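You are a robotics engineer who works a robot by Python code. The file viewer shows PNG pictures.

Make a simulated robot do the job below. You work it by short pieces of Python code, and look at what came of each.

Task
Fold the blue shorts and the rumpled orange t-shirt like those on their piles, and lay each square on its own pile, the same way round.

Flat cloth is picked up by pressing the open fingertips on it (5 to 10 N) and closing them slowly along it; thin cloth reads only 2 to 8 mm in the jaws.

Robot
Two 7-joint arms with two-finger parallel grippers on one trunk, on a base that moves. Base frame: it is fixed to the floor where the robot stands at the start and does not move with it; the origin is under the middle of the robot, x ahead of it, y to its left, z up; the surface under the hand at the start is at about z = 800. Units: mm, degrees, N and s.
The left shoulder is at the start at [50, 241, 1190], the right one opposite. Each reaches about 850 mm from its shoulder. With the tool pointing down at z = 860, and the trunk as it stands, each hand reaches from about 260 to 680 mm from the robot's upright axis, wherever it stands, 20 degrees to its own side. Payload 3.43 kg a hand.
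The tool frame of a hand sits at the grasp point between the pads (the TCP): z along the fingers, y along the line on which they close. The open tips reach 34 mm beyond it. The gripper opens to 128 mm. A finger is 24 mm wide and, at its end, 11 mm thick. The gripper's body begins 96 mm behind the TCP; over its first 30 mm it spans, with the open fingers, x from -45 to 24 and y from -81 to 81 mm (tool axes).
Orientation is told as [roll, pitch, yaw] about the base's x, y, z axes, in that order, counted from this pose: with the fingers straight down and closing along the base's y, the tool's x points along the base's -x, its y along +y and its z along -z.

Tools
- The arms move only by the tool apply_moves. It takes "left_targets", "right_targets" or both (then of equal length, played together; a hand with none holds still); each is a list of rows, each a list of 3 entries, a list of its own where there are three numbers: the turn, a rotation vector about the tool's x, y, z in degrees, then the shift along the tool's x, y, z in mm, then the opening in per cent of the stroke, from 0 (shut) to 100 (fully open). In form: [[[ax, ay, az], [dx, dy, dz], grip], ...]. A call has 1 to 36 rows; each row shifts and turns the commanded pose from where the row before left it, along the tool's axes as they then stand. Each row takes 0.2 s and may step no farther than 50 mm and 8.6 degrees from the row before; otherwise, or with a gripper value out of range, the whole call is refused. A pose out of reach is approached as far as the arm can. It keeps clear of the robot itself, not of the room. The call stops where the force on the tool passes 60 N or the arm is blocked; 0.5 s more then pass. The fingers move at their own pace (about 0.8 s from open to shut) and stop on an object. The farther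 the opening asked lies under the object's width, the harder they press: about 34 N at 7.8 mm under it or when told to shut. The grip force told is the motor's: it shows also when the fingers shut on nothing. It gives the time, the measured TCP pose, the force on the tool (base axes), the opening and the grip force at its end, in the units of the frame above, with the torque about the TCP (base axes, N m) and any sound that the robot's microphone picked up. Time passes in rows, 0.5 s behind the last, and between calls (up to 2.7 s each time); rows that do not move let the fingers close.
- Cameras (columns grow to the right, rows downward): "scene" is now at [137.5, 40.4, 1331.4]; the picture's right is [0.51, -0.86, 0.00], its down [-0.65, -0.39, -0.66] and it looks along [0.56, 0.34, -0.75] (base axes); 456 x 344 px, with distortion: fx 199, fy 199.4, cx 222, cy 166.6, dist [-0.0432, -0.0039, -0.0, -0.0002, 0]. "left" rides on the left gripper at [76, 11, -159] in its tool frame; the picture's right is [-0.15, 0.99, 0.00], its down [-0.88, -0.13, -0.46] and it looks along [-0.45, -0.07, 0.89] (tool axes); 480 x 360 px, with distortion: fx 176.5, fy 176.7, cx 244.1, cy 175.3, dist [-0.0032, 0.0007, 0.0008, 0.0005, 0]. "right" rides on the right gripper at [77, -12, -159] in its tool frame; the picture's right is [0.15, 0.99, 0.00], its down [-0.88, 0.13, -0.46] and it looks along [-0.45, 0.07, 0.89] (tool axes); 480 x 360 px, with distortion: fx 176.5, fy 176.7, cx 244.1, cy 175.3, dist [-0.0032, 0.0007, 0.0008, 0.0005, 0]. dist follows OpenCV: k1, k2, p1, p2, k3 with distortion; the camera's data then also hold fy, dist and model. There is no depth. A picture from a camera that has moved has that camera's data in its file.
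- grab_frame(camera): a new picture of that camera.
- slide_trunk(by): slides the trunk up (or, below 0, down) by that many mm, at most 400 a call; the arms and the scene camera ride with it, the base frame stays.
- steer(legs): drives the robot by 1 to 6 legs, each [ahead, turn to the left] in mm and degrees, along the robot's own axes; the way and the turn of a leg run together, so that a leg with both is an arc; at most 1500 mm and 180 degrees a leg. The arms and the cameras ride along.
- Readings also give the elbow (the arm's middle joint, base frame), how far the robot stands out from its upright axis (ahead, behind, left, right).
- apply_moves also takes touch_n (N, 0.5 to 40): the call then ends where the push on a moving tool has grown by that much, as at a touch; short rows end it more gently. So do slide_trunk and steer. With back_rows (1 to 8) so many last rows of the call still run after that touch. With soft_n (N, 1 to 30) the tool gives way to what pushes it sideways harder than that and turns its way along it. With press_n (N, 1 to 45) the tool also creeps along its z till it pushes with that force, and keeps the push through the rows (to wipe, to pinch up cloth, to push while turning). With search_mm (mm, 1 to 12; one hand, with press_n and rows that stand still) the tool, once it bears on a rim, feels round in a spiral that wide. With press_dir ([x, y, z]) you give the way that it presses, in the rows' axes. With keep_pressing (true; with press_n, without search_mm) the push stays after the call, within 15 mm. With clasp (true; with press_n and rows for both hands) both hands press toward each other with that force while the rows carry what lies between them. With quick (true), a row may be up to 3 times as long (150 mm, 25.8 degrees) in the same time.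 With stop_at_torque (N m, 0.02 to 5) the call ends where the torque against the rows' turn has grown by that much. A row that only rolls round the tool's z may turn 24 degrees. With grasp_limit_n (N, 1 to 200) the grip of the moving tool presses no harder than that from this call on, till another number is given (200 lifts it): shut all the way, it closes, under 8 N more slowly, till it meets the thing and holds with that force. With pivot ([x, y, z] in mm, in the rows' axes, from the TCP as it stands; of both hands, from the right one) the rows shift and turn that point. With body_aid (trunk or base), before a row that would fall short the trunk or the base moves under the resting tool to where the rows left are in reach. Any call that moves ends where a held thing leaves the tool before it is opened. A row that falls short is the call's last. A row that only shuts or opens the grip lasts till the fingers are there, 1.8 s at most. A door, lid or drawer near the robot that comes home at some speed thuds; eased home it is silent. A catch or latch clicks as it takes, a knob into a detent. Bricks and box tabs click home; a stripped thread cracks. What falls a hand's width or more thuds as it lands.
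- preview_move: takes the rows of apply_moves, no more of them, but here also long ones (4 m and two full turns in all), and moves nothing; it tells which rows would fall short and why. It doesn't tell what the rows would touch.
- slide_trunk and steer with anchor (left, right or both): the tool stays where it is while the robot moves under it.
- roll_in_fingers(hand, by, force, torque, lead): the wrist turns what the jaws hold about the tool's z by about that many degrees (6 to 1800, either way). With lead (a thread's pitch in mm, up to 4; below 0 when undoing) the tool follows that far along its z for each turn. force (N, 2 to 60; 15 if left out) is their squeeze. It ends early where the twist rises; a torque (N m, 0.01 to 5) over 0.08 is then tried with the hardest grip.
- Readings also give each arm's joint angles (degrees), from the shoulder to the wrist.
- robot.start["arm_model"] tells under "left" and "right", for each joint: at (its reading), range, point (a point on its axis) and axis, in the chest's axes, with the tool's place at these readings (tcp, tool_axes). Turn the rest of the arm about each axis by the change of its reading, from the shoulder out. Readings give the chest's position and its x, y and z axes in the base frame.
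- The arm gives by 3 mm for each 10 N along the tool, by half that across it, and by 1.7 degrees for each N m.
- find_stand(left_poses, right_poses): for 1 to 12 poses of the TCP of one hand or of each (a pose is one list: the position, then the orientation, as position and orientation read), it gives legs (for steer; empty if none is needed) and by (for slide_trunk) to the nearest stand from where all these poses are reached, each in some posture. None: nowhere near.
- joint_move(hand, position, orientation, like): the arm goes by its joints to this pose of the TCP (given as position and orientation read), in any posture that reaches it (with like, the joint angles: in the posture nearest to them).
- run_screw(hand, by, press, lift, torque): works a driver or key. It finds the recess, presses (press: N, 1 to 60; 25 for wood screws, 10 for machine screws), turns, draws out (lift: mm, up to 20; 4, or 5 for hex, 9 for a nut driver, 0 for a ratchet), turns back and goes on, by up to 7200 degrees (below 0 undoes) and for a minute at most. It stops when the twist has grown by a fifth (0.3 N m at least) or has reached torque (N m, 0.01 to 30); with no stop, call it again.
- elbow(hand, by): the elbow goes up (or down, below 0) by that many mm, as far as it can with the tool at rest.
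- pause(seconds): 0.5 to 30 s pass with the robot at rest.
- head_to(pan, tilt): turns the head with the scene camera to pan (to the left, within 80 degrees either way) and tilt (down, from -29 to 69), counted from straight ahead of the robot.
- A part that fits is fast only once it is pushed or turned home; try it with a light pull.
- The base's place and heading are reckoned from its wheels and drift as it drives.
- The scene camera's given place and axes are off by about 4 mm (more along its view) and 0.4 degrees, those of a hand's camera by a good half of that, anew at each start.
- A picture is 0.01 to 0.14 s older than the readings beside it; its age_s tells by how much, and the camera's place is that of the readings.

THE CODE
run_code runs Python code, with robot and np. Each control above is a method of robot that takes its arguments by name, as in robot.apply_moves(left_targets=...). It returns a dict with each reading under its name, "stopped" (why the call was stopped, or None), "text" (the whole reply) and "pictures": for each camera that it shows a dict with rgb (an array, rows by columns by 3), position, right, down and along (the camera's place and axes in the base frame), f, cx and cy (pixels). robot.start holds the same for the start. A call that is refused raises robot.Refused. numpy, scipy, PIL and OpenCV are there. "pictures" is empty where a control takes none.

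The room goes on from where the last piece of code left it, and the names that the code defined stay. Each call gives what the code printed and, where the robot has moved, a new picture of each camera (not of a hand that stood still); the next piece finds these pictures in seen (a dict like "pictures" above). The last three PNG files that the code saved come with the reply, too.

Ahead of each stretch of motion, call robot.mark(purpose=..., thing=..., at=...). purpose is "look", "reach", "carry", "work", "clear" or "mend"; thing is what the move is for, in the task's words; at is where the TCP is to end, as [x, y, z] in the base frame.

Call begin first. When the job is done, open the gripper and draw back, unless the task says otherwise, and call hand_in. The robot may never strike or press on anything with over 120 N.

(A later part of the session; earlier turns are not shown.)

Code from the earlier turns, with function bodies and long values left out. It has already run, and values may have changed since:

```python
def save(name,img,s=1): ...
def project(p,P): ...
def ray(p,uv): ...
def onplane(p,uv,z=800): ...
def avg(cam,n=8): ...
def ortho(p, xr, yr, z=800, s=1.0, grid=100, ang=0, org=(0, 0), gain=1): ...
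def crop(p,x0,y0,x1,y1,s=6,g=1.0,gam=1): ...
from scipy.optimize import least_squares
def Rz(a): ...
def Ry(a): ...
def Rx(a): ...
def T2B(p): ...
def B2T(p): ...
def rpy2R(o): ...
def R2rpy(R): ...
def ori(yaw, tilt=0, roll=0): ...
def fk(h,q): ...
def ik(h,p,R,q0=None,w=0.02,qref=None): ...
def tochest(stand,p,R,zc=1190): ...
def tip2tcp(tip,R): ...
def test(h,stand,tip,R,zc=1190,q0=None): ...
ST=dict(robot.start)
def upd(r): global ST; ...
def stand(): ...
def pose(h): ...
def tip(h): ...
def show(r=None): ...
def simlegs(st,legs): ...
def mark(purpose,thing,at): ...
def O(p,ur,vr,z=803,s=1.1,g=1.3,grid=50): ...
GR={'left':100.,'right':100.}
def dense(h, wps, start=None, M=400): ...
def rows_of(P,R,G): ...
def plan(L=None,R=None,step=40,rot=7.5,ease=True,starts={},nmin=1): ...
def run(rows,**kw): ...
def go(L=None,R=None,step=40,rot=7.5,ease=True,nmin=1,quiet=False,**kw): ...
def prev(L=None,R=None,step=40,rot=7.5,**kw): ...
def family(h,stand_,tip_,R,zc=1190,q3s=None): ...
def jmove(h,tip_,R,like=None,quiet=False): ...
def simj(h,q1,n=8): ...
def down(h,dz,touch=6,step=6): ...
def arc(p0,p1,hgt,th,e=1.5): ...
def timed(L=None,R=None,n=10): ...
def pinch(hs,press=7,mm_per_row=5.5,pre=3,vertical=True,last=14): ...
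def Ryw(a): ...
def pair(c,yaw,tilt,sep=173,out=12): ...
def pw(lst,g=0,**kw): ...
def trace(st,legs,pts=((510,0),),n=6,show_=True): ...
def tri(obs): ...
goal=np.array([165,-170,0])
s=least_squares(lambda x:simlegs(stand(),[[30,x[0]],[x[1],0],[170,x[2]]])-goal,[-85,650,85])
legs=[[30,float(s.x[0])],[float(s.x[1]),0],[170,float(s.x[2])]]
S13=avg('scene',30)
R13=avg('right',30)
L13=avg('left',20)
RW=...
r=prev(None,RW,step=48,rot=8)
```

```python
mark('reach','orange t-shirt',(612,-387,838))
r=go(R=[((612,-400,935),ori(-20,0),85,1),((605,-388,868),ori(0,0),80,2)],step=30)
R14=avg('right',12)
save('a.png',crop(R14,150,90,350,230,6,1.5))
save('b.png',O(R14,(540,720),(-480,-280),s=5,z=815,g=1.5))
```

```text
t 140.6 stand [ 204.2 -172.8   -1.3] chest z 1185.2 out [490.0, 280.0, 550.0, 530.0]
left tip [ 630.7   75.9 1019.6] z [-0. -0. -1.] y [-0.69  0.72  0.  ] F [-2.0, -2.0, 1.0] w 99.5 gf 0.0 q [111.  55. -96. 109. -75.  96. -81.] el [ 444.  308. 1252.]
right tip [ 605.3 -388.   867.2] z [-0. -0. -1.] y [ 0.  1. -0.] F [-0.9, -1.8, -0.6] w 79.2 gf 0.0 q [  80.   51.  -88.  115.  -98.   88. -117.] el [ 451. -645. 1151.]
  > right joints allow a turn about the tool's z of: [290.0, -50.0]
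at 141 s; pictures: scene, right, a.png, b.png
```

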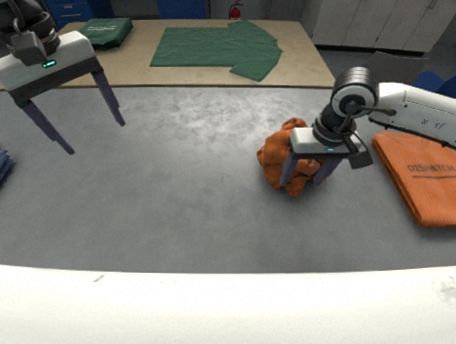

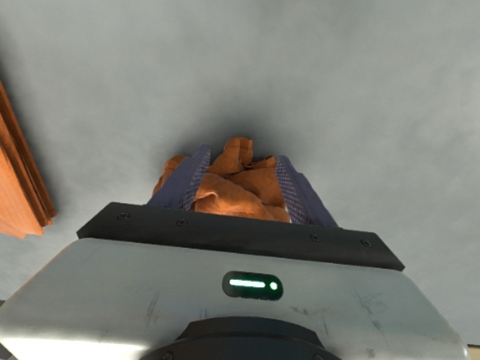

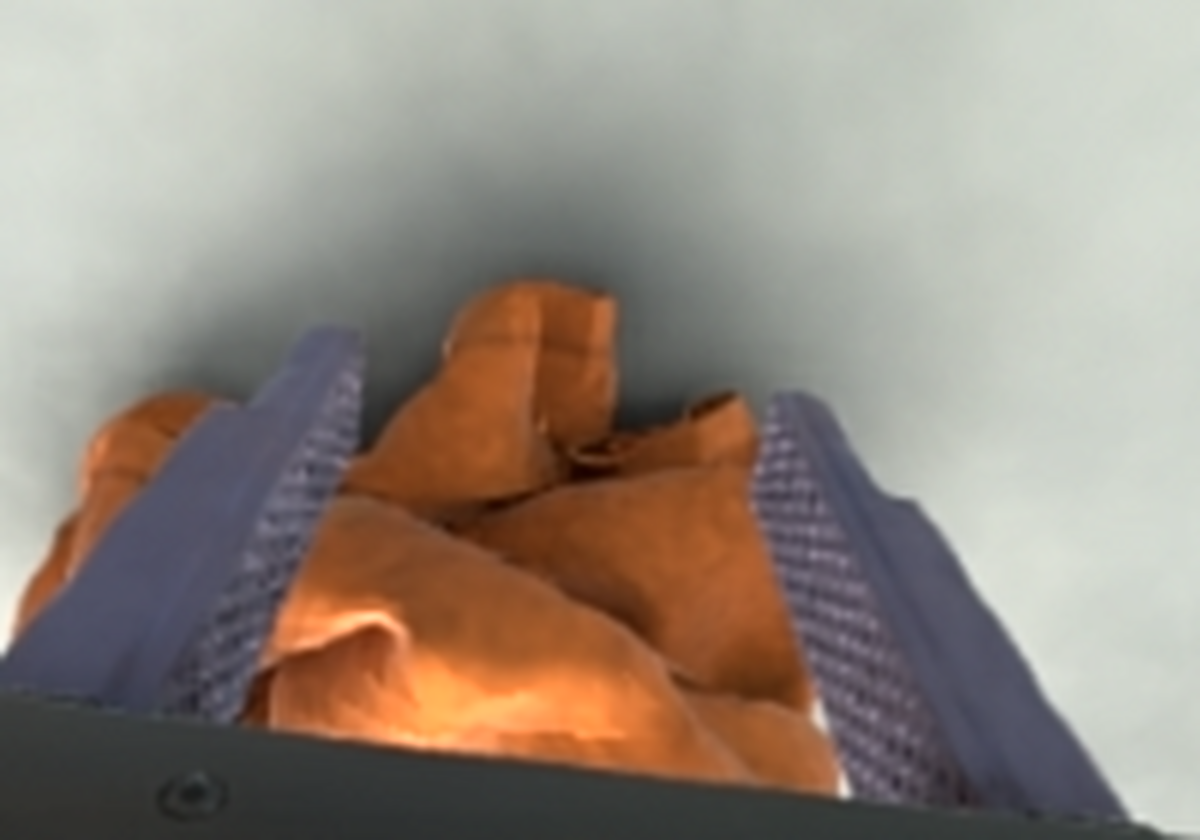

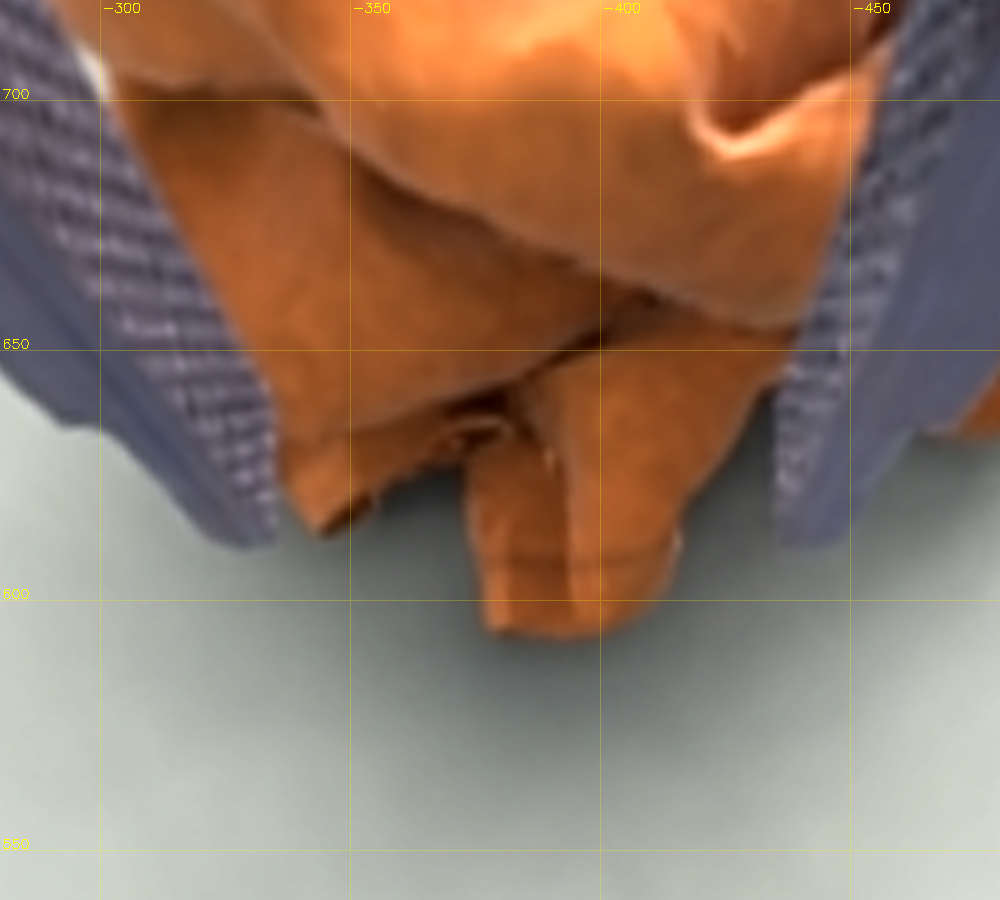

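```python
go(R=[((606,-395,830),ori(0,0),62,1),((607,-395,804),ori(0,0),60,2)],step=22,quiet=True)
def grip(**hw):
    n=hw.pop('n',1)
    r=upd(robot.apply_moves(**{h+'_targets':[[[0,0,0],[0,0,0],float(w/1.28)]]*n for h,w in hw.items()}))
    for h,w in hw.items(): GR[h]=w/1.28
    return r
r=run({'right_targets':[[[0,0,0],[0,0,0],g] for g in (38,28,18,0,0,0)]});show(r)
if ST['right_grip_width']>1.5:
    mark('work','orange t-shirt',(650,-200,1650))
    RW=[((625,-380,950),ori(5,10),0,1),((640,-330,1200),ori(12,45),0,2.5),((650,-270,1450),ori(20,80),0,4),((660,-210,1690),ori(30,100),0,5.5)]
    r=go(R=RW,step=45,rot=8)
    r=upd(robot.head_to(pan=0,tilt=8))
    S15=avg('scene',4); save('a.png',S15['rgb'],3)
```

```text
t 153.6 stand [ 204.2 -172.8   -1.3] chest z 1185.0 out [490.0, 280.0, 550.0, 530.0]
left tip [ 630.6   75.8 1019.6] z [-0. -0. -1.] y [-0.69  0.72  0.  ] F [-2.0, -2.0, 1.2] w 99.5 gf 0.0 q [111.  55. -96. 109. -75.  96. -81.] el [ 444.  308. 1252.]
right tip [ 607.1 -394.9  804.5] z [ 0.01 -0.   -1.  ] y [ 0.  1. -0.] F [0.2, -1.0, -0.8] w 5.6 gf 5.8 q [  75.   51.  -93.  112. -104.   80. -119.] el [ 447. -644. 1130.]
  > right joints allow a turn about the tool's z of: [310.0, -50.0]
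t 158.3 stand [ 204.2 -172.8   -1.3] chest z 1185.3 out [490.0, 280.0, 550.0, 420.0]
left tip [ 630.8   75.8 1019.6] z [-0.  0. -1.] y [-0.69  0.72  0.  ] F [0.7, 1.8, 1.4] w 99.5 gf 0.0 q [111.  55. -96. 109. -75.  96. -81.] el [ 444.  308. 1252.]
right tip [ 661.9 -211.6 1691.2] z [0.85 0.49 0.17] y [-0.5   0.87  0.  ] F [-1.3, -2.9, -2.3] w 5.8 gf 6.5 q [ 136.   23.  -53.   78. -114.   67. -141.] el [ 438. -523. 1404.]
  > right joints allow a turn about the tool's z of: [340.0, -30.0]
at 161 s; pictures: scene, right, a.png
```

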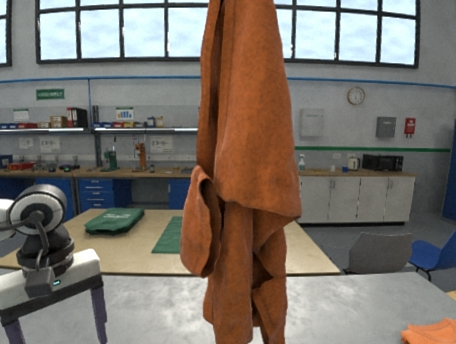

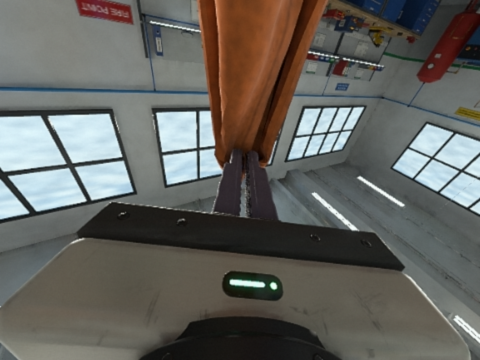

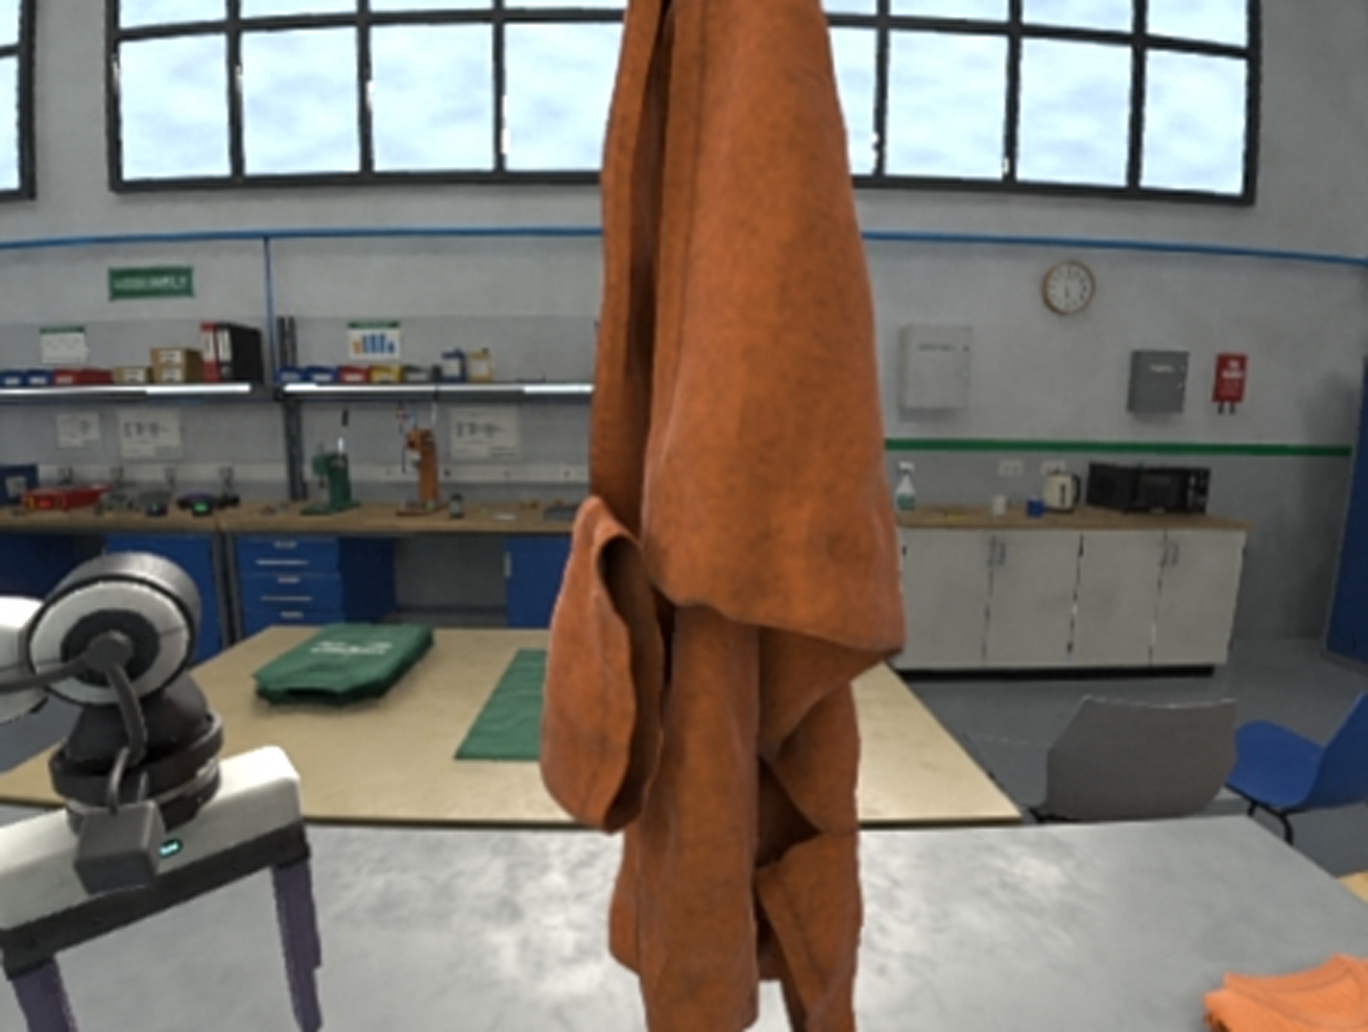

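```python
r=upd(robot.pause(seconds=2)); show(r)
S15=avg('scene',16);R15=avg('right',12)
save('a.png',crop(S15,165,120,315,344,5,1.5))
save('b.png',crop(R15,170,0,340,200,6,1.8))
save('c.png',crop(S15,165,0,315,200,5,1.5))
print(B2T(S15['position']),B2T(R15['position']))
```

```text
t 162.9 stand [ 204.2 -172.8   -1.3] chest z 1185.3 out [490.0, 280.0, 550.0, 420.0]
left tip [ 630.7   75.8 1019.6] z [-0. -0. -1.] y [-0.69  0.72  0.  ] F [0.7, 1.8, 1.5] w 99.5 gf 0.0 q [111.  55. -96. 109. -75.  96. -81.] el [ 444.  308. 1252.]
right tip [ 661.9 -211.7 1690.8] z [0.85 0.49 0.17] y [-0.5   0.87  0.  ] F [-1.0, -2.3, -2.5] w 5.8 gf 5.7 q [ 136.   23.  -53.   78. -114.   67. -140.] el [ 438. -524. 1404.]
[ 365.90578839 -174.22813787 1391.        ] [ 512.94470183 -308.99552239 1581.3       ]
at 163 s; pictures: scene, a.png, b.png, c.png
```

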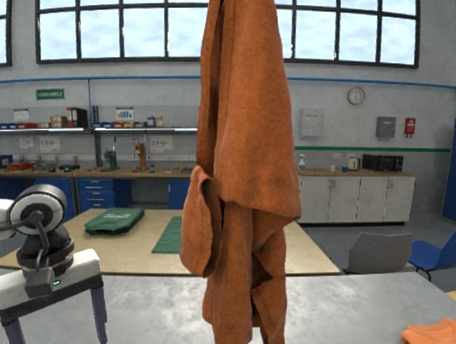

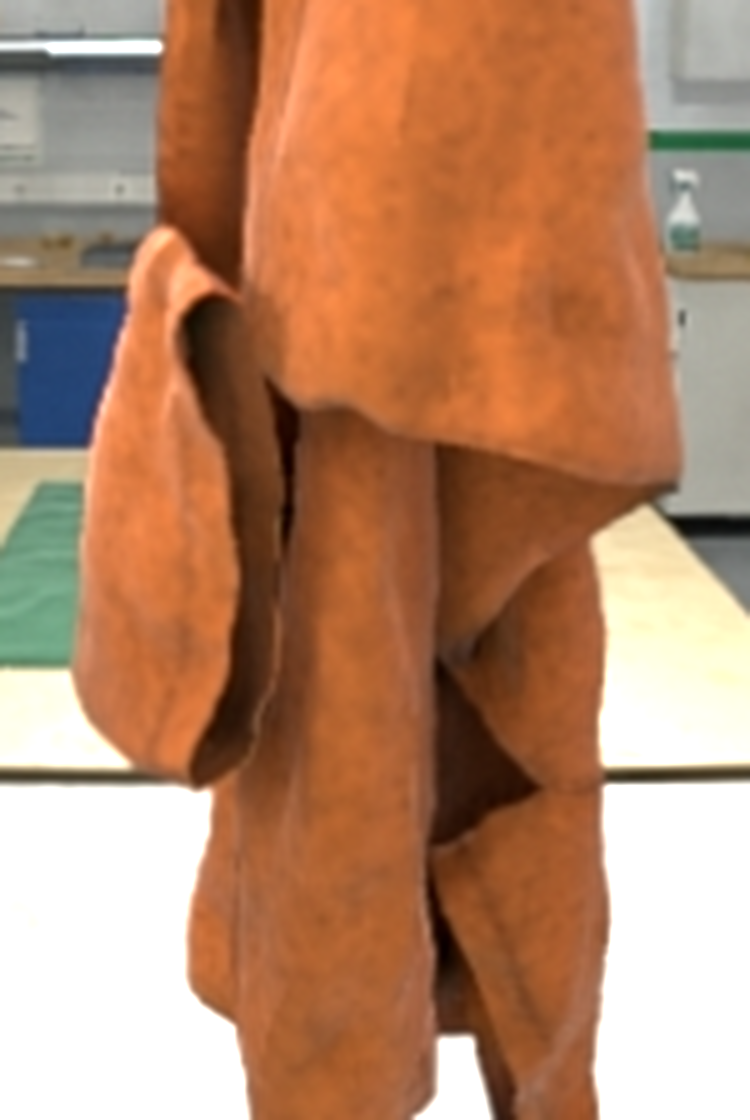

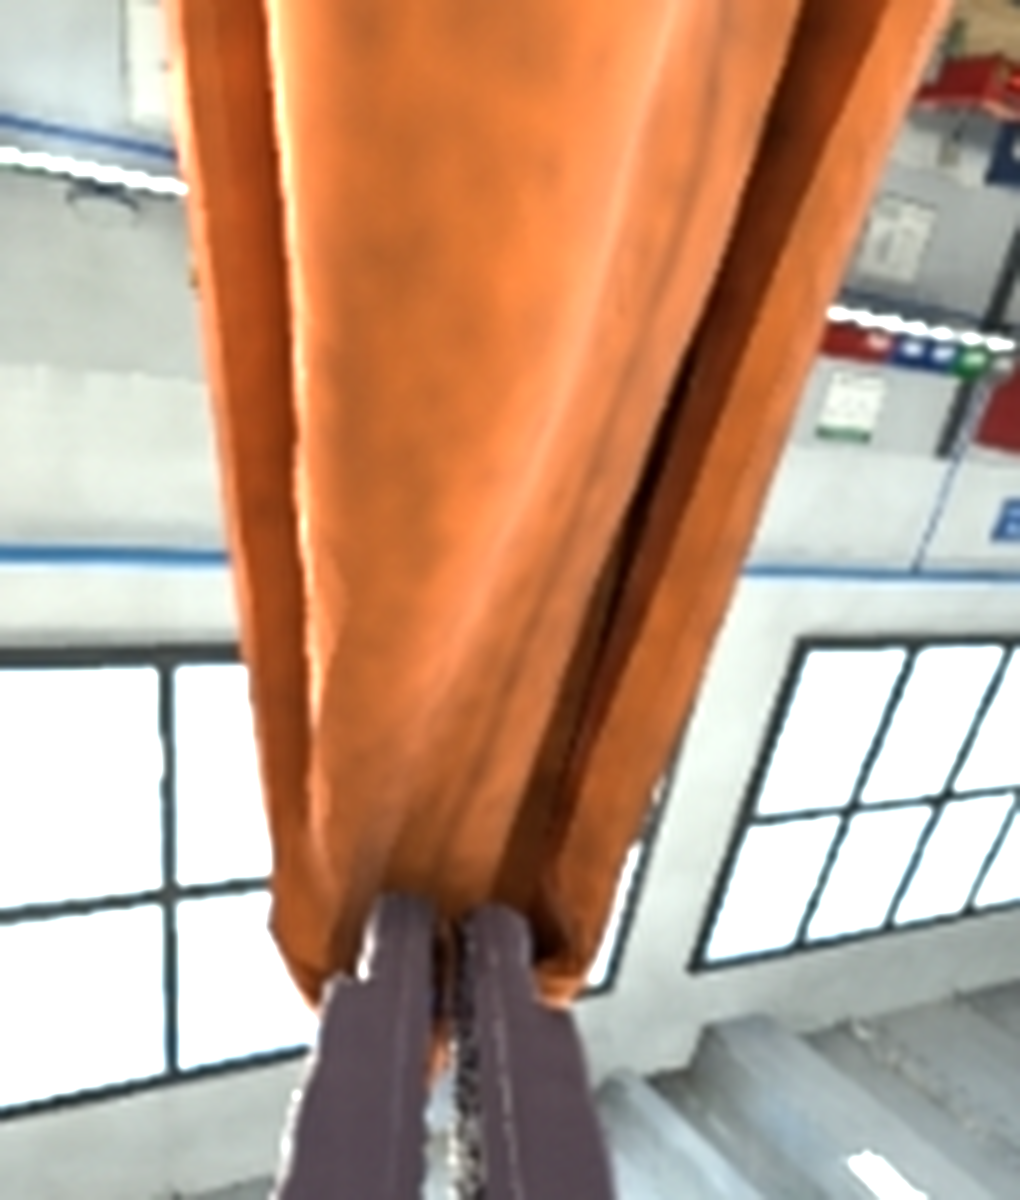

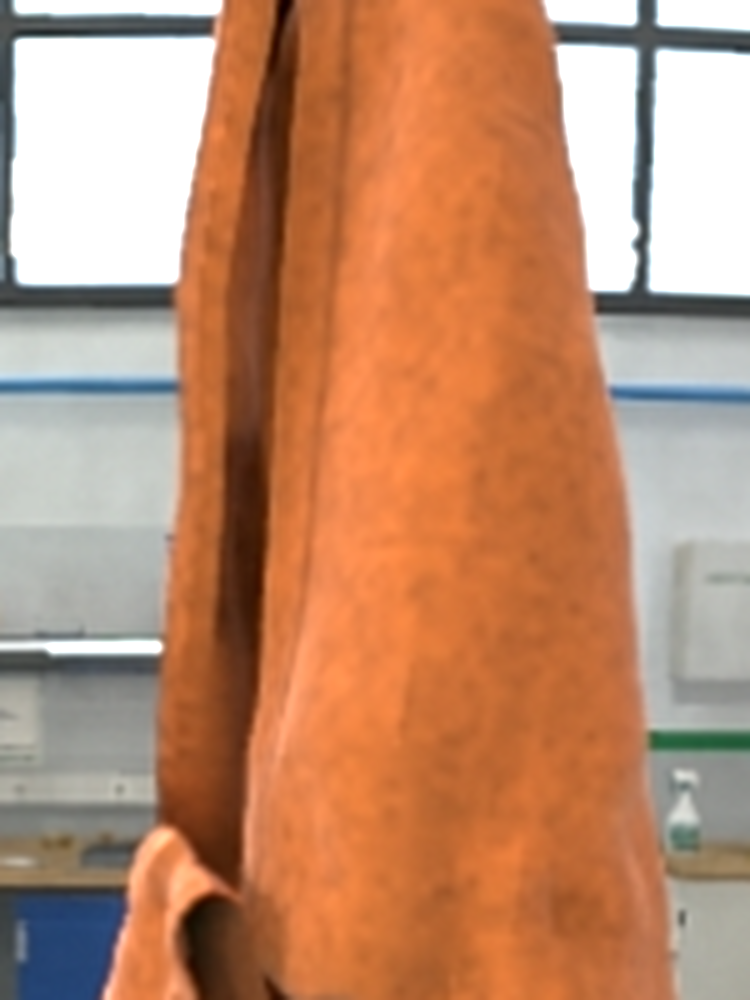

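```python
RLh=ori(120,-88)
LW=[((600,40,1090),ori(85,-40),100,1),((570,-20,1175),RLh,100,2)]
r=prev(LW,None)
if 'every row' in r['text']:
    mark('reach','orange t-shirt',(630,-125,1185))
    r=go(LW,None)
    r=upd(robot.head_to(pan=0,tilt=27))
    S16=avg('scene',10);L16=avg('left',12)
    save('a.png',crop(L16,120,0,380,230,5,1.5))
    save('b.png',crop(S16,150,60,330,344,4,1.5))
    print(B2T(S16['position']),B2T(L16['position']))
```

```text
17 rows: every row is in reach
t 166.7 stand [ 204.2 -172.8   -1.3] chest z 1184.7 out [470.0, 280.0, 600.0, 420.0]
left tip [ 570.1  -20.  1175.1] z [ 0.5  -0.87 -0.04] y [-0.87 -0.5  -0.  ] F [1.1, 0.2, 0.4] w 99.5 gf 0.3 q [ 106.  110. -103.  144.  -18.   26.  -72.] el [ 178.  368. 1156.]
right tip [ 661.7 -211.5 1690.6] z [0.85 0.49 0.17] y [-0.5   0.87  0.  ] F [-1.5, -1.3, -2.9] w 5.8 gf 6.0 q [ 136.   23.  -53.   78. -114.   67. -140.] el [ 437. -524. 1403.]
  > left joints allow a turn about the tool's z of: [140.0, -330.0]
[ 364.73572857 -174.19715355 1359.3       ] [ 464.51276166  139.67438653 1258.8       ]
at 168 s; pictures: scene, left, a.png, b.png
```

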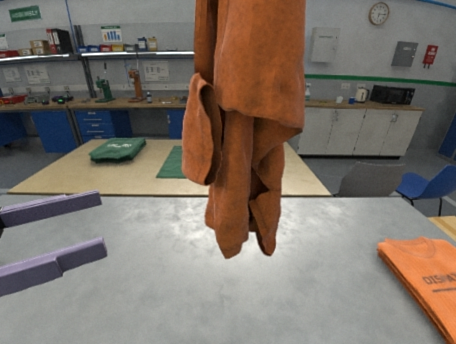

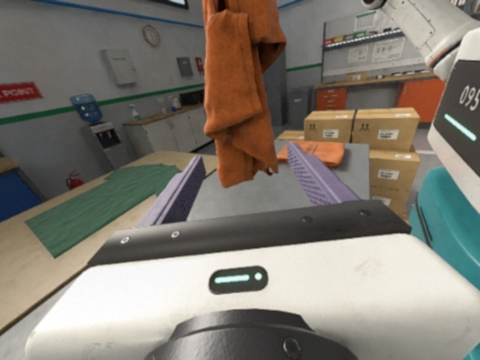

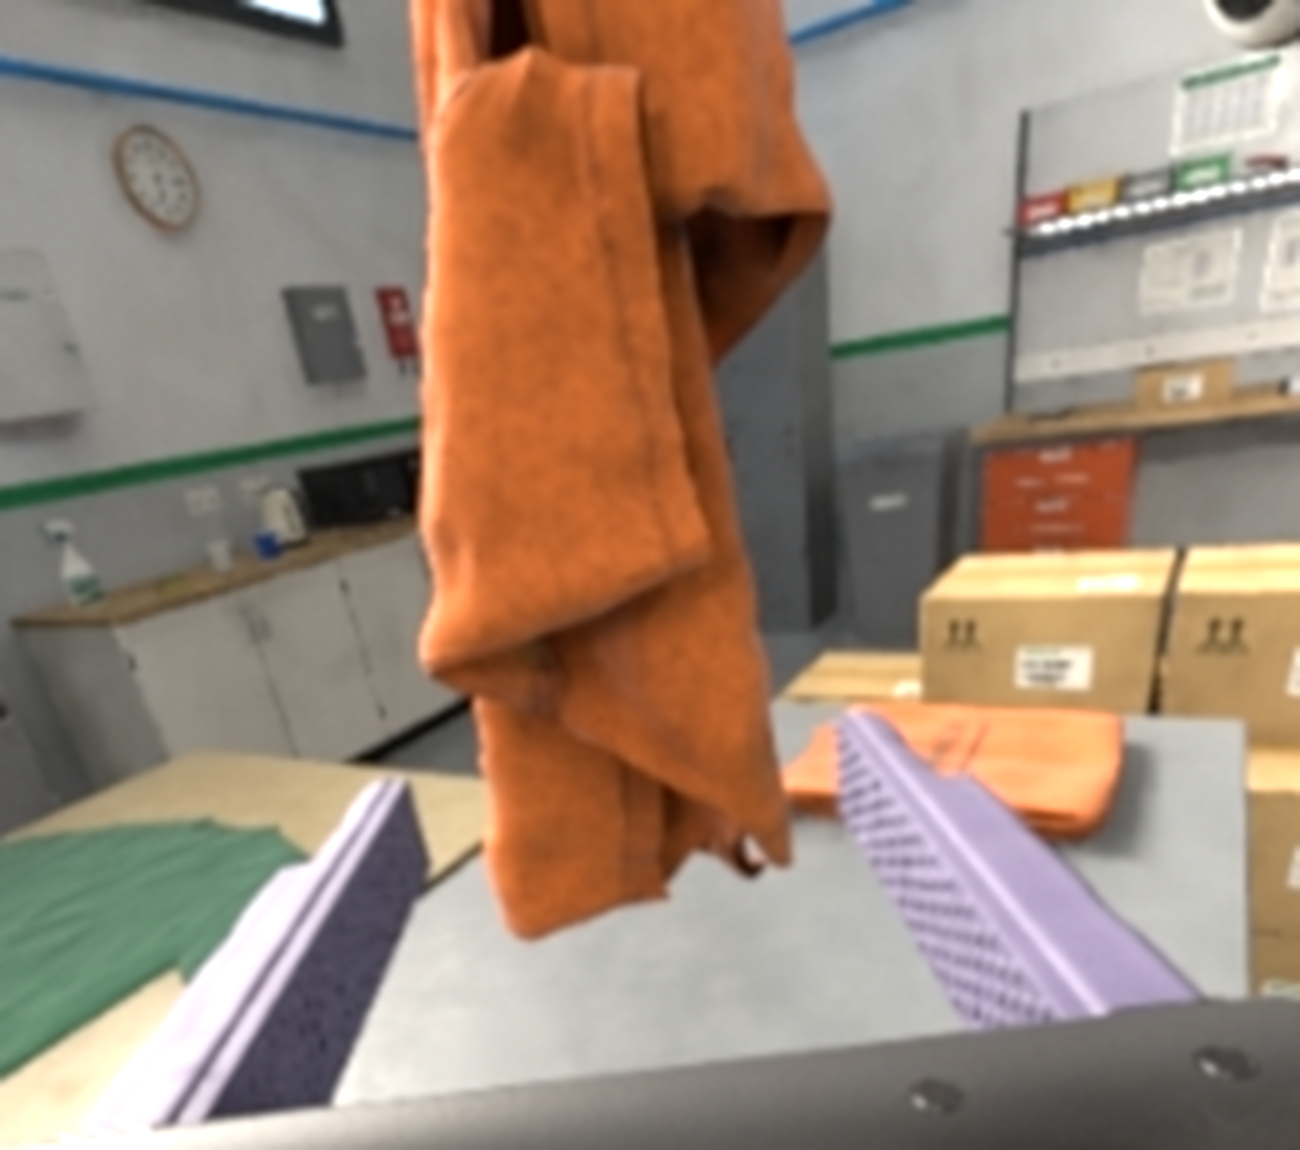

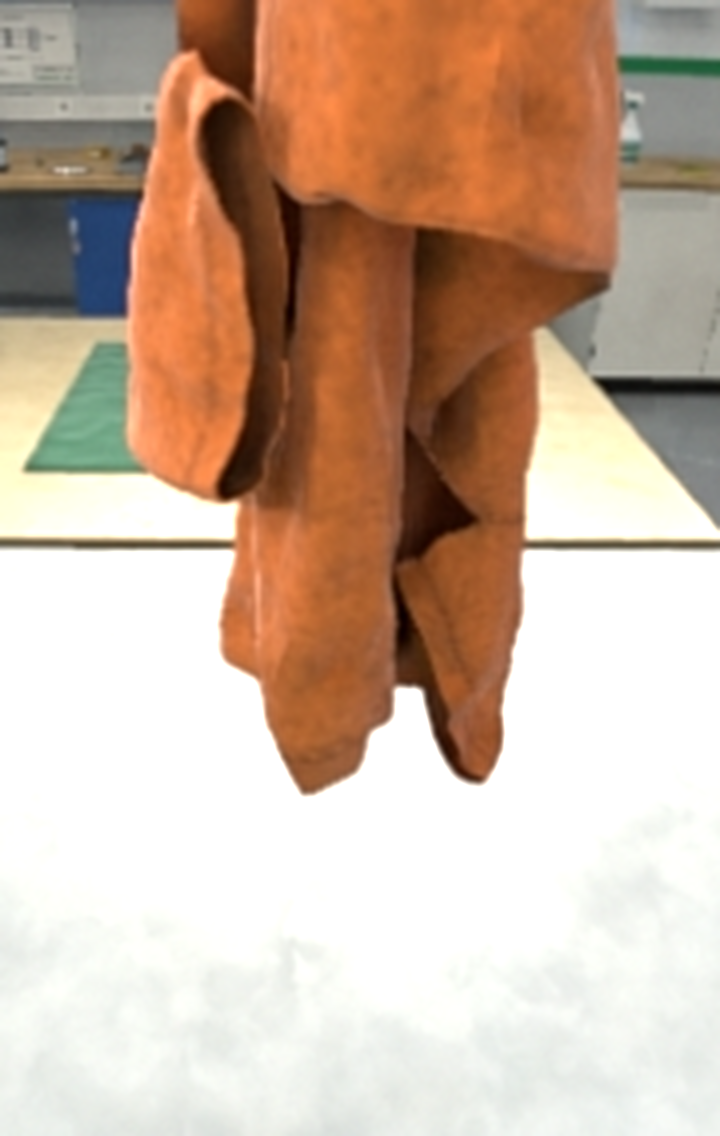

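```python
def trip(obs):
    A=np.zeros((3,3));b=np.zeros(3);ls=[]
    for p,uv in obs:
        c=B2T(p['position']); d=B2T(ray(p,[uv])[0]); d/=np.linalg.norm(d); M=np.eye(3)-np.outer(d,d); A+=M;b+=M@c; ls.append((c,d))
    X=np.linalg.solve(A,b)
    return X.round(1),np.round([np.linalg.norm(np.cross(X-c,d)) for c,d in ls],1)
G=tip('right')
for n,a,b in [('cuff tip',(205.5,184.3),(261.4,111.6)),('cuff top',(207,83.8),(247,13.6)),('shoulder',(182,170),(205,133)),('collar corner',(226.3,258.3),(278,173)),('other sleeve bottom',(270,255.8),(269,175)),('corner B',(303,131),(286,42)),('low far',(206,225),(225,187.6)),('armpit?',(198,73),(226,10)),('low far2',(252,231),(253,179))]:
    X,e=trip([(S16,a),(L16,b)]); print(n,X,e,'dist from grip',np.linalg.norm(X-G).round())
save('a.png',crop(L16,190,90,300,200,10,1.7))
save('b.png',crop(S16,195,140,300,265,9,1.7))
```

```text
cuff tip [ 608.9 -155.5 1202.7] [3.6 3.6] dist from grip 494.0
cuff top [ 618.5 -162.  1338.5] [2.1 2.1] dist from grip 358.0
shoulder [ 704.3 -104.  1178. ] [1.9 1.9] dist from grip 526.0
collar corner [ 596.7 -186.3 1060.6] [1.9 1.9] dist from grip 634.0
other sleeve bottom [ 664.  -287.1  985.3] [1.5 1.5] dist from grip 709.0
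corner B [ 594.3 -273.8 1297. ] [7.2 7.2] dist from grip 404.0
low far [ 722.1 -143.4 1022.4] [0.2 0.2] dist from grip 674.0
armpit? [ 645.7 -149.8 1348.7] [3.1 3.1] dist from grip 348.0
low far2 [ 711.  -253.1  995.1] [12.1 12.1] dist from grip 699.0
at 168 s; pictures: a.png, b.png
```

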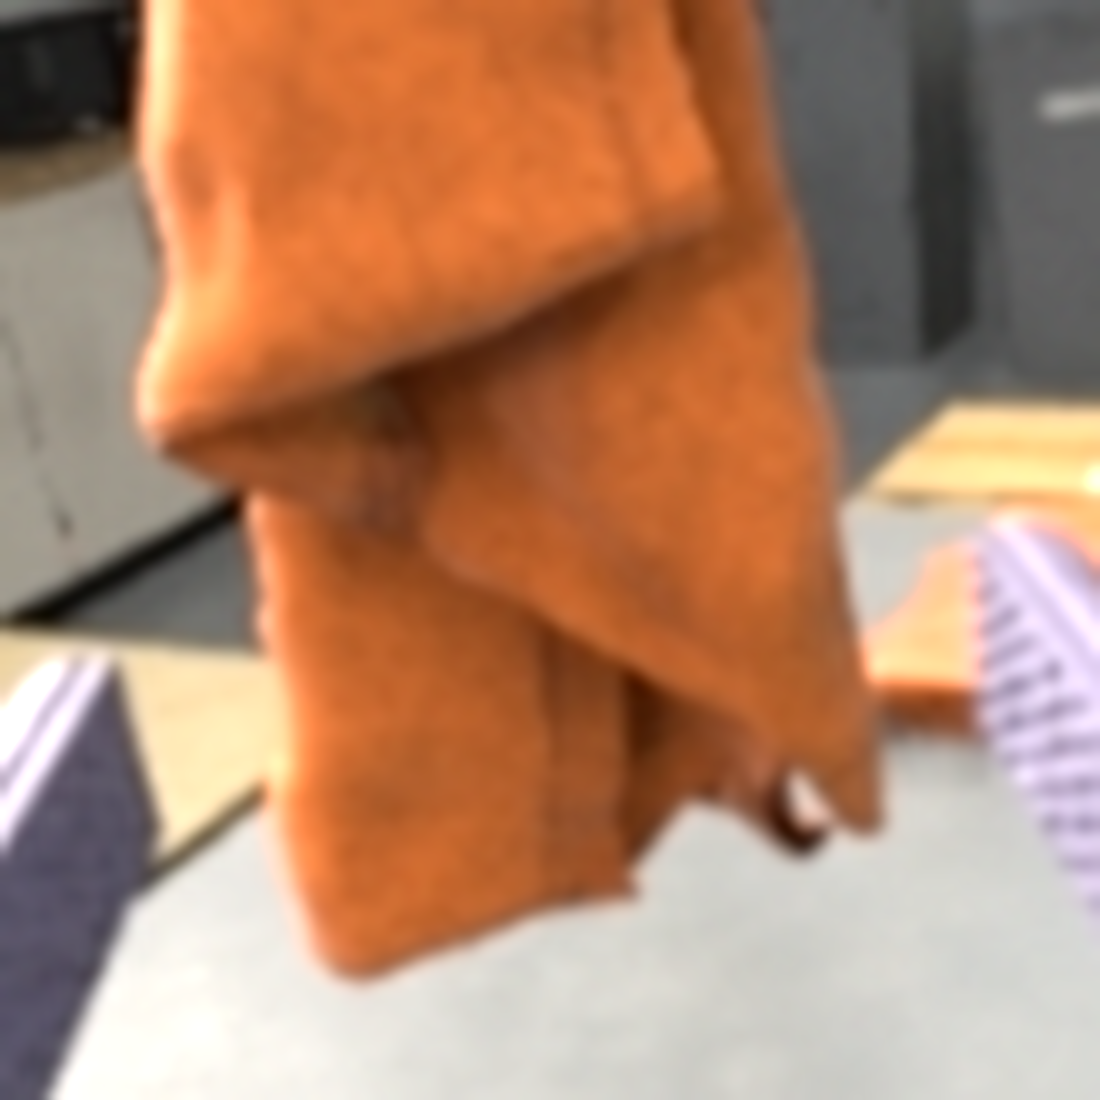

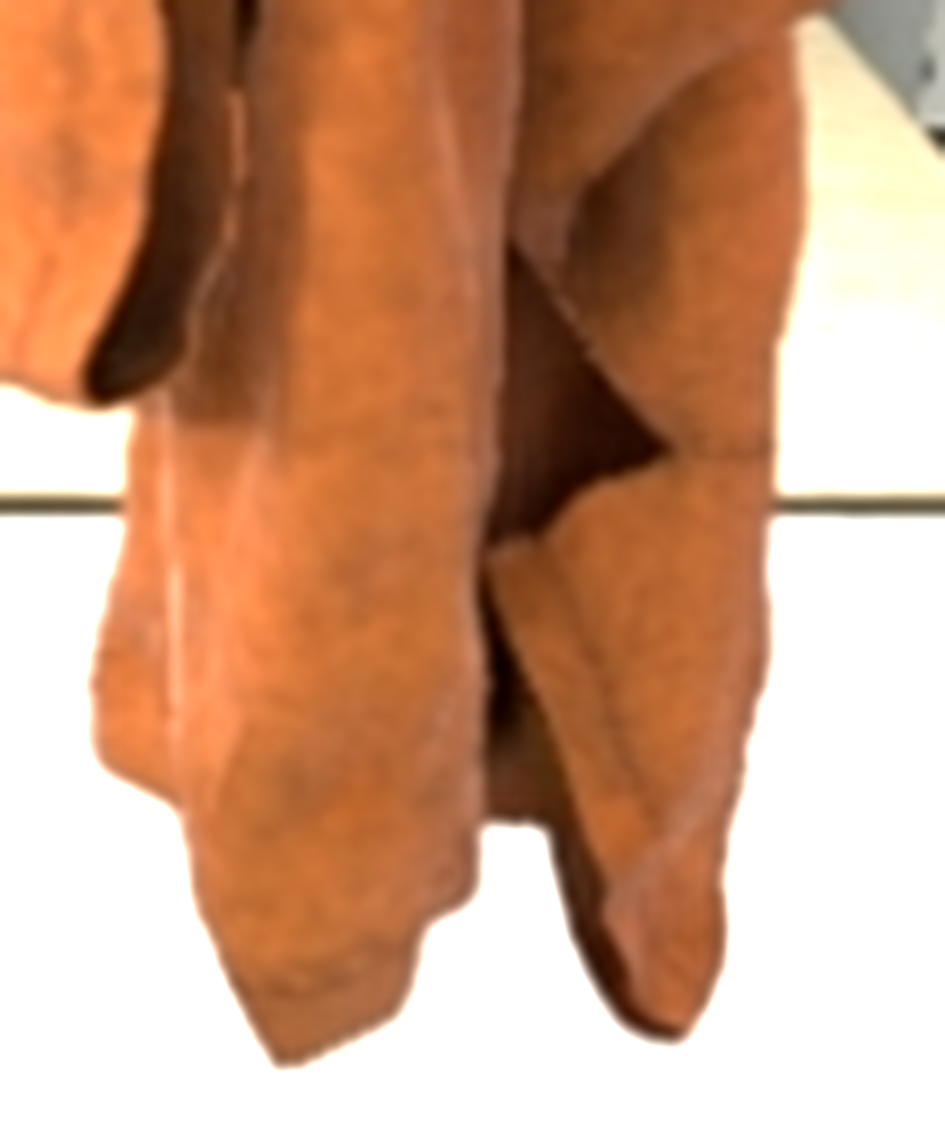

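```python
RW=[((625,-225,1640),ori(85,100),0,1)]
LW=[((560,5,1135),ori(90,-88),80,1)]
r=prev(LW,RW,step=20,rot=4)
if 'every row' in r['text']:
    r=go(LW,RW,step=20,rot=4)
    upd(robot.pause(seconds=2))
    S17=avg('scene',6);L17=avg('left',6)
    save('a.png',crop(L17,120,0,380,230,4,1.5))
    save('b.png',crop(S17,130,60,330,344,4,1.5))
```

```text
15 rows: right hand would fall short: row 10, 11, 12, 13, 14 (row 10: joint 7 at its end (1 is at the shoulder); short by 4.0 mm and 4.0 degrees; another posture of the arm reaches the last pose; with body_aid the robot looks for a place from which the rows are in reach)
at 168 s; pictures: scene
```

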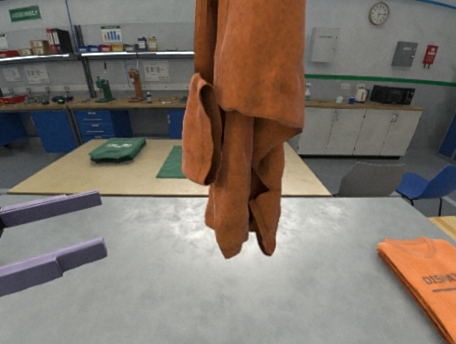

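```python
for yaw,tl,rl in((85,100,8),(90,100,12),(90,90,8),(90,110,8),(95,100,15)):
    print(yaw,tl,rl,end=' ');prev(LW,[((625,-225,1630),ori(yaw,tl)@Rz(rl),0,1)],step=20,rot=4)
```

```text
85 100 8 16 rows: right hand would fall short: row 13, 14, 15 (row 13: joint 7 at its end (1 is at the shoulder); short by 3.0 mm and 4.0 degrees; another posture of the arm reaches the last pose; with body_aid the robot looks for a place from which the rows are in reach)
90 100 12 17 rows: right hand would fall short: row 13, 14, 15, 16 (row 13: joint 7 at its end (1 is at the shoulder); short by 3.0 mm and 3.0 degrees; another posture of the arm reaches the last pose; with body_aid the robot looks for a place from which the rows are in reach)
90 90 8 17 rows: right hand would fall short: row 10, 11, 12, 13, 14, 15, 16 (row 10: joint 7 at its end (1 is at the shoulder); short by 3.0 mm and 3.0 degrees; another posture of the arm reaches the last pose; with body_aid the robot looks for a place from which the rows are in reach)
90 110 8 17 rows: right hand would fall short: row 13, 14, 15, 16 (row 13: joint 7 at its end (1 is at the shoulder); short by 4.0 mm and 4.0 degrees; another posture of the arm reaches the last pose; with body_aid the robot looks for a place from which the rows are in reach)
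95 100 15 19 rows: right hand would fall short: row 13, 14, 15, 16, 17, 18 (row 13: joint 7 at its end (1 is at the shoulder); short by 3.0 mm and 3.0 degrees; another posture of the arm reaches the last pose; with body_aid the robot looks for a place from which the rows are in reach)
at 168 s; pictures: scene
```

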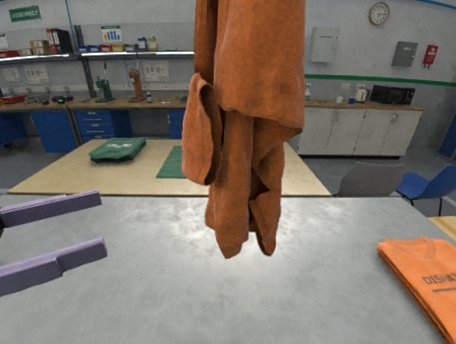

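```python
RW=[((610,-228,1640),ori(65,100),0,1)]
LW=[((622,0,1135),ori(70,-88),80,1)]
r=prev(LW,RW,step=20,rot=5)
if 'every row' in r['text']:
    r=go(LW,RW,step=20,rot=5)
    upd(robot.pause(seconds=2))
    S17=avg('scene',6);L17=avg('left',6)
    save('a.png',crop(L17,120,0,380,230,4,1.5))
    save('b.png',crop(S17,130,60,330,344,4,1.5))
```

```text
11 rows: every row is in reach
t 170.7 stand [ 204.2 -172.8   -1.3] chest z 1185.7 out [550.0, 280.0, 570.0, 470.0]
left tip [ 621.6    0.  1135.1] z [-0.34 -0.94 -0.03] y [-0.94  0.34 -0.  ] F [2.4, -2.9, 1.1] w 81.4 gf 0.1 q [ 102.   60. -116.   80.    7.   91. -104.] el [ 429.  326. 1213.]
right tip [ 610.  -228.  1639.7] z [0.41 0.89 0.17] y [-0.91  0.42 -0.  ] F [-1.3, -1.7, -1.4] w 5.6 gf 6.4 q [ 114.   32.  -32.   84.  -78.   59. -170.] el [ 481. -573. 1311.]
  > left joints allow a turn about the tool's z of: [80.0, -290.0]
  > right joints allow a turn about the tool's z of: [360.0, 0.0]
at 173 s; pictures: scene, right, left, a.png, b.png
```

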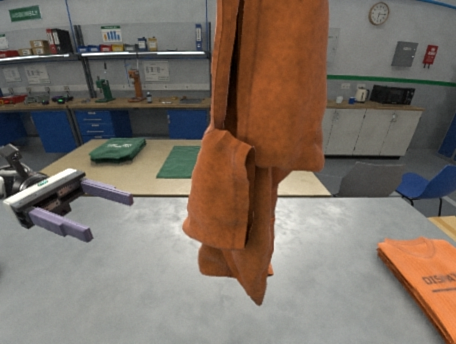

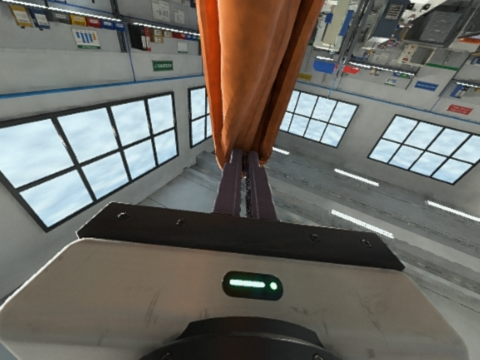

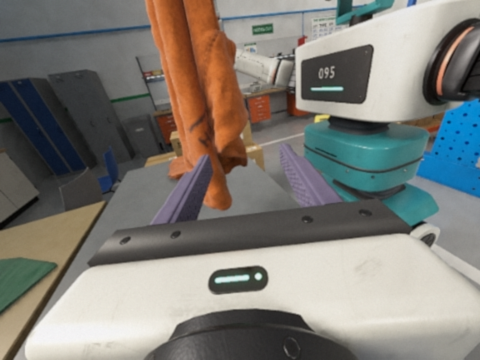

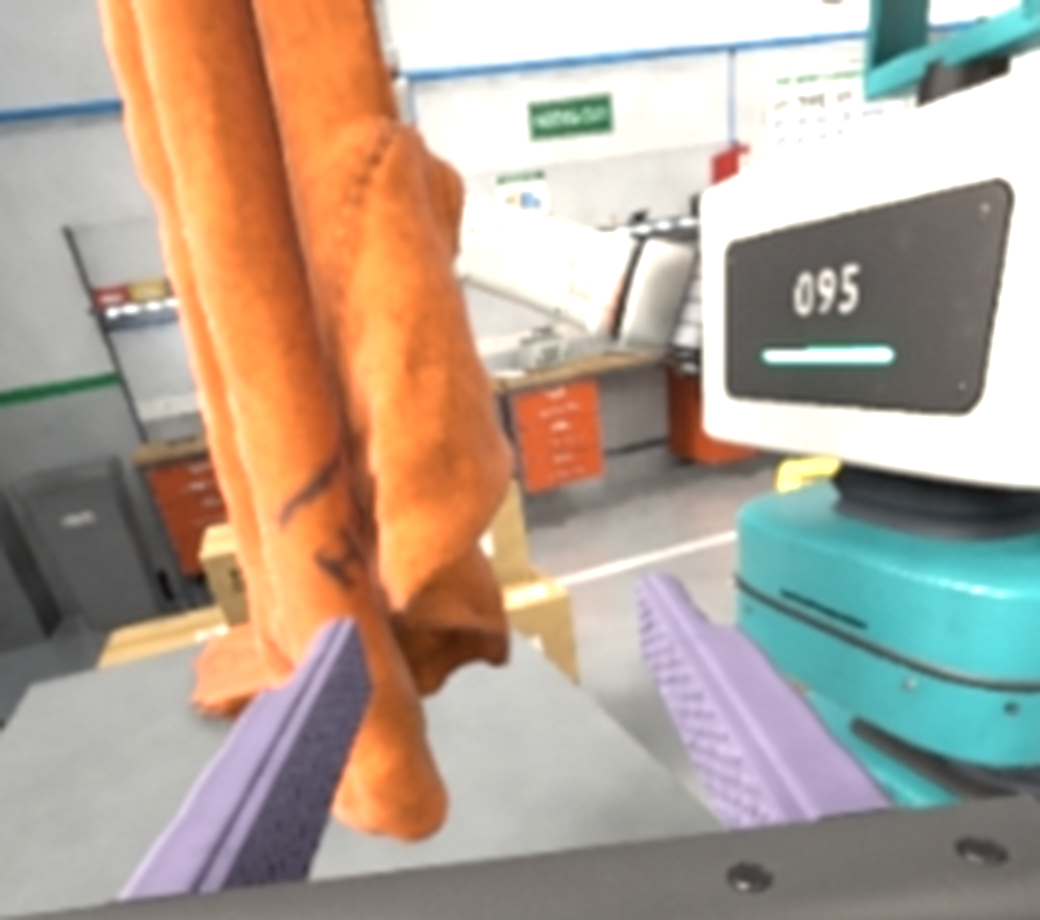

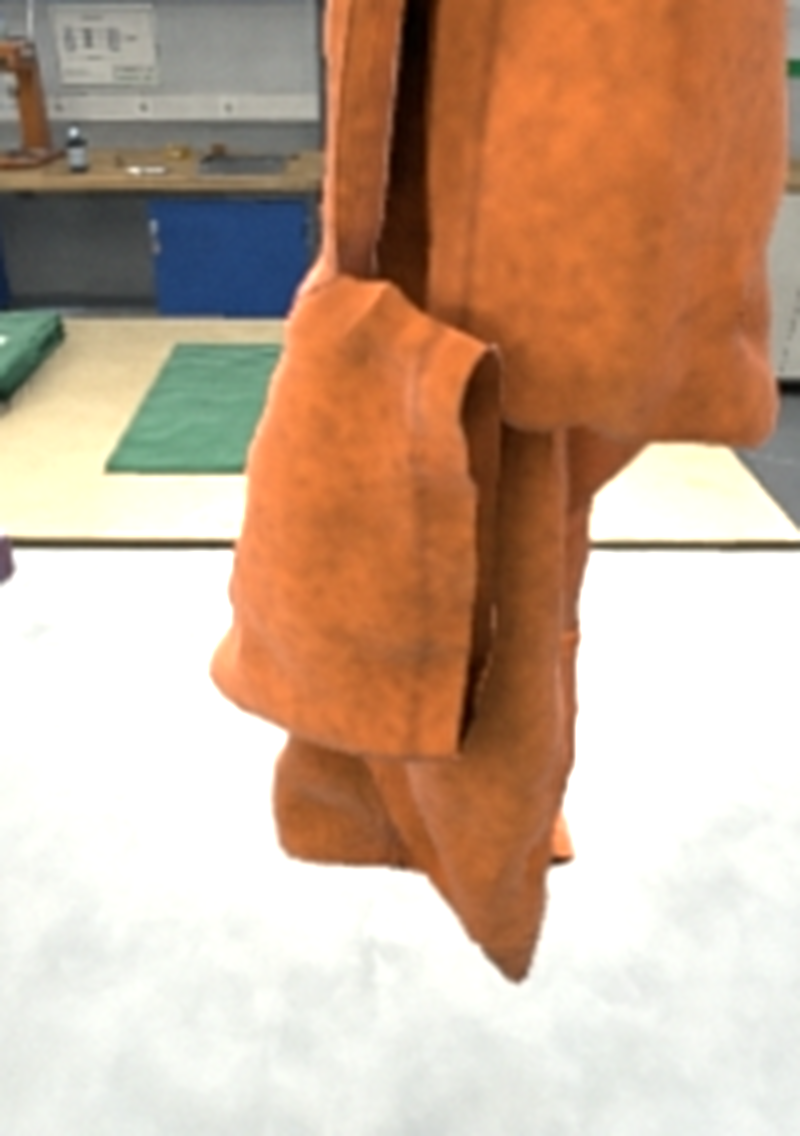

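```python
S17=avg('scene',4);L17=avg('left',4)
for n,a,b in [('peak',(183,227),(219,151)),('cuff tip',(245,248.5),(247.5,116)),('cuff top',(253,147),(233,43)),('armpit',(213,129.5),(218,31)),('low far',(201,273),(222,209))]:
    X,e=trip([(S17,a),(L17,b)]); print(n,X,e)
save('a.png',crop(L17,170,20,290,215,6,1.4))
```

```text
peak [ 629.2 -112.  1110.7] [2.8 2.8]
cuff tip [ 541.  -205.8 1145.9] [5.3 5.3]
cuff top [ 546.4 -208.7 1283.4] [5.3 5.3]
armpit [ 580.8 -168.9 1293.5] [3.1 3.1]
low far [ 645.6 -137.1  965.6] [6.6 6.6]
at 173 s; pictures: a.png
```

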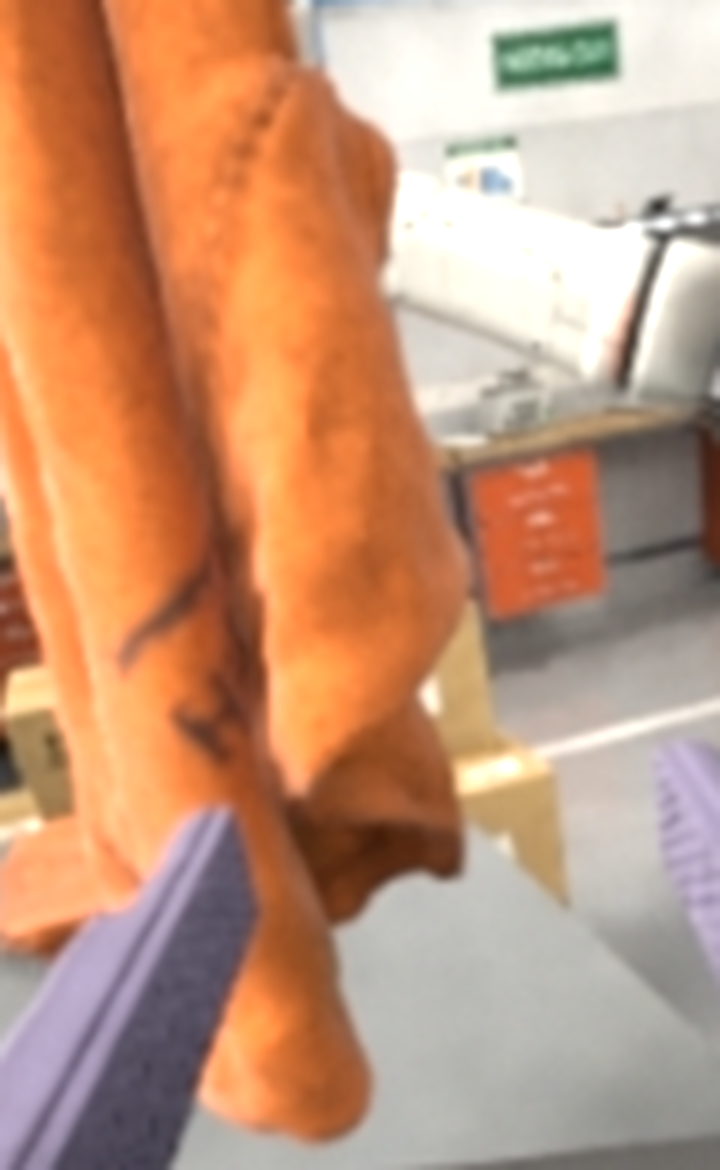

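```python
RLh=ori(60,-88)
LW=[((648,-40,1125),ori(63,-88),60,1),((646,-84,1120),RLh,50,2)]
r=prev(LW+[((616,-134,1120),RLh,50,3)],None,step=20)
if 'every row' in r['text']:
    mark('reach','orange t-shirt',tip2tcp((616,-134,1120),RLh))
    r=go(LW,None,step=20)
    S18=avg('scene',4);L18=avg('left',4)
    save('a.png',np.hstack([crop(L18,180,40,310,220,5,1.4),crop(S18,130,140,280,320,5,1.5)]))
```

```text
9 rows: every row is in reach
t 174.8 stand [ 204.2 -172.8   -1.3] chest z 1184.4 out [620.0, 280.0, 500.0, 470.0]
left tip [ 645.3  -84.1 1119.6] z [-0.5  -0.86 -0.03] y [-0.86  0.5   0.  ] F [1.8, 0.0, 0.3] w 51.9 gf 0.0 q [  97.   40. -114.   66.    9.   95. -106.] el [ 508.  250. 1205.]
right tip [ 610.  -228.1 1639.9] z [0.42 0.89 0.17] y [-0.91  0.42 -0.  ] F [-0.6, -2.3, -1.8] w 5.6 gf 6.1 q [ 115.   32.  -32.   83.  -78.   60. -170.] el [ 481. -573. 1311.]
  > left joints allow a turn about the tool's z of: [80.0, -290.0]
at 175 s; pictures: scene, left, a.png
```

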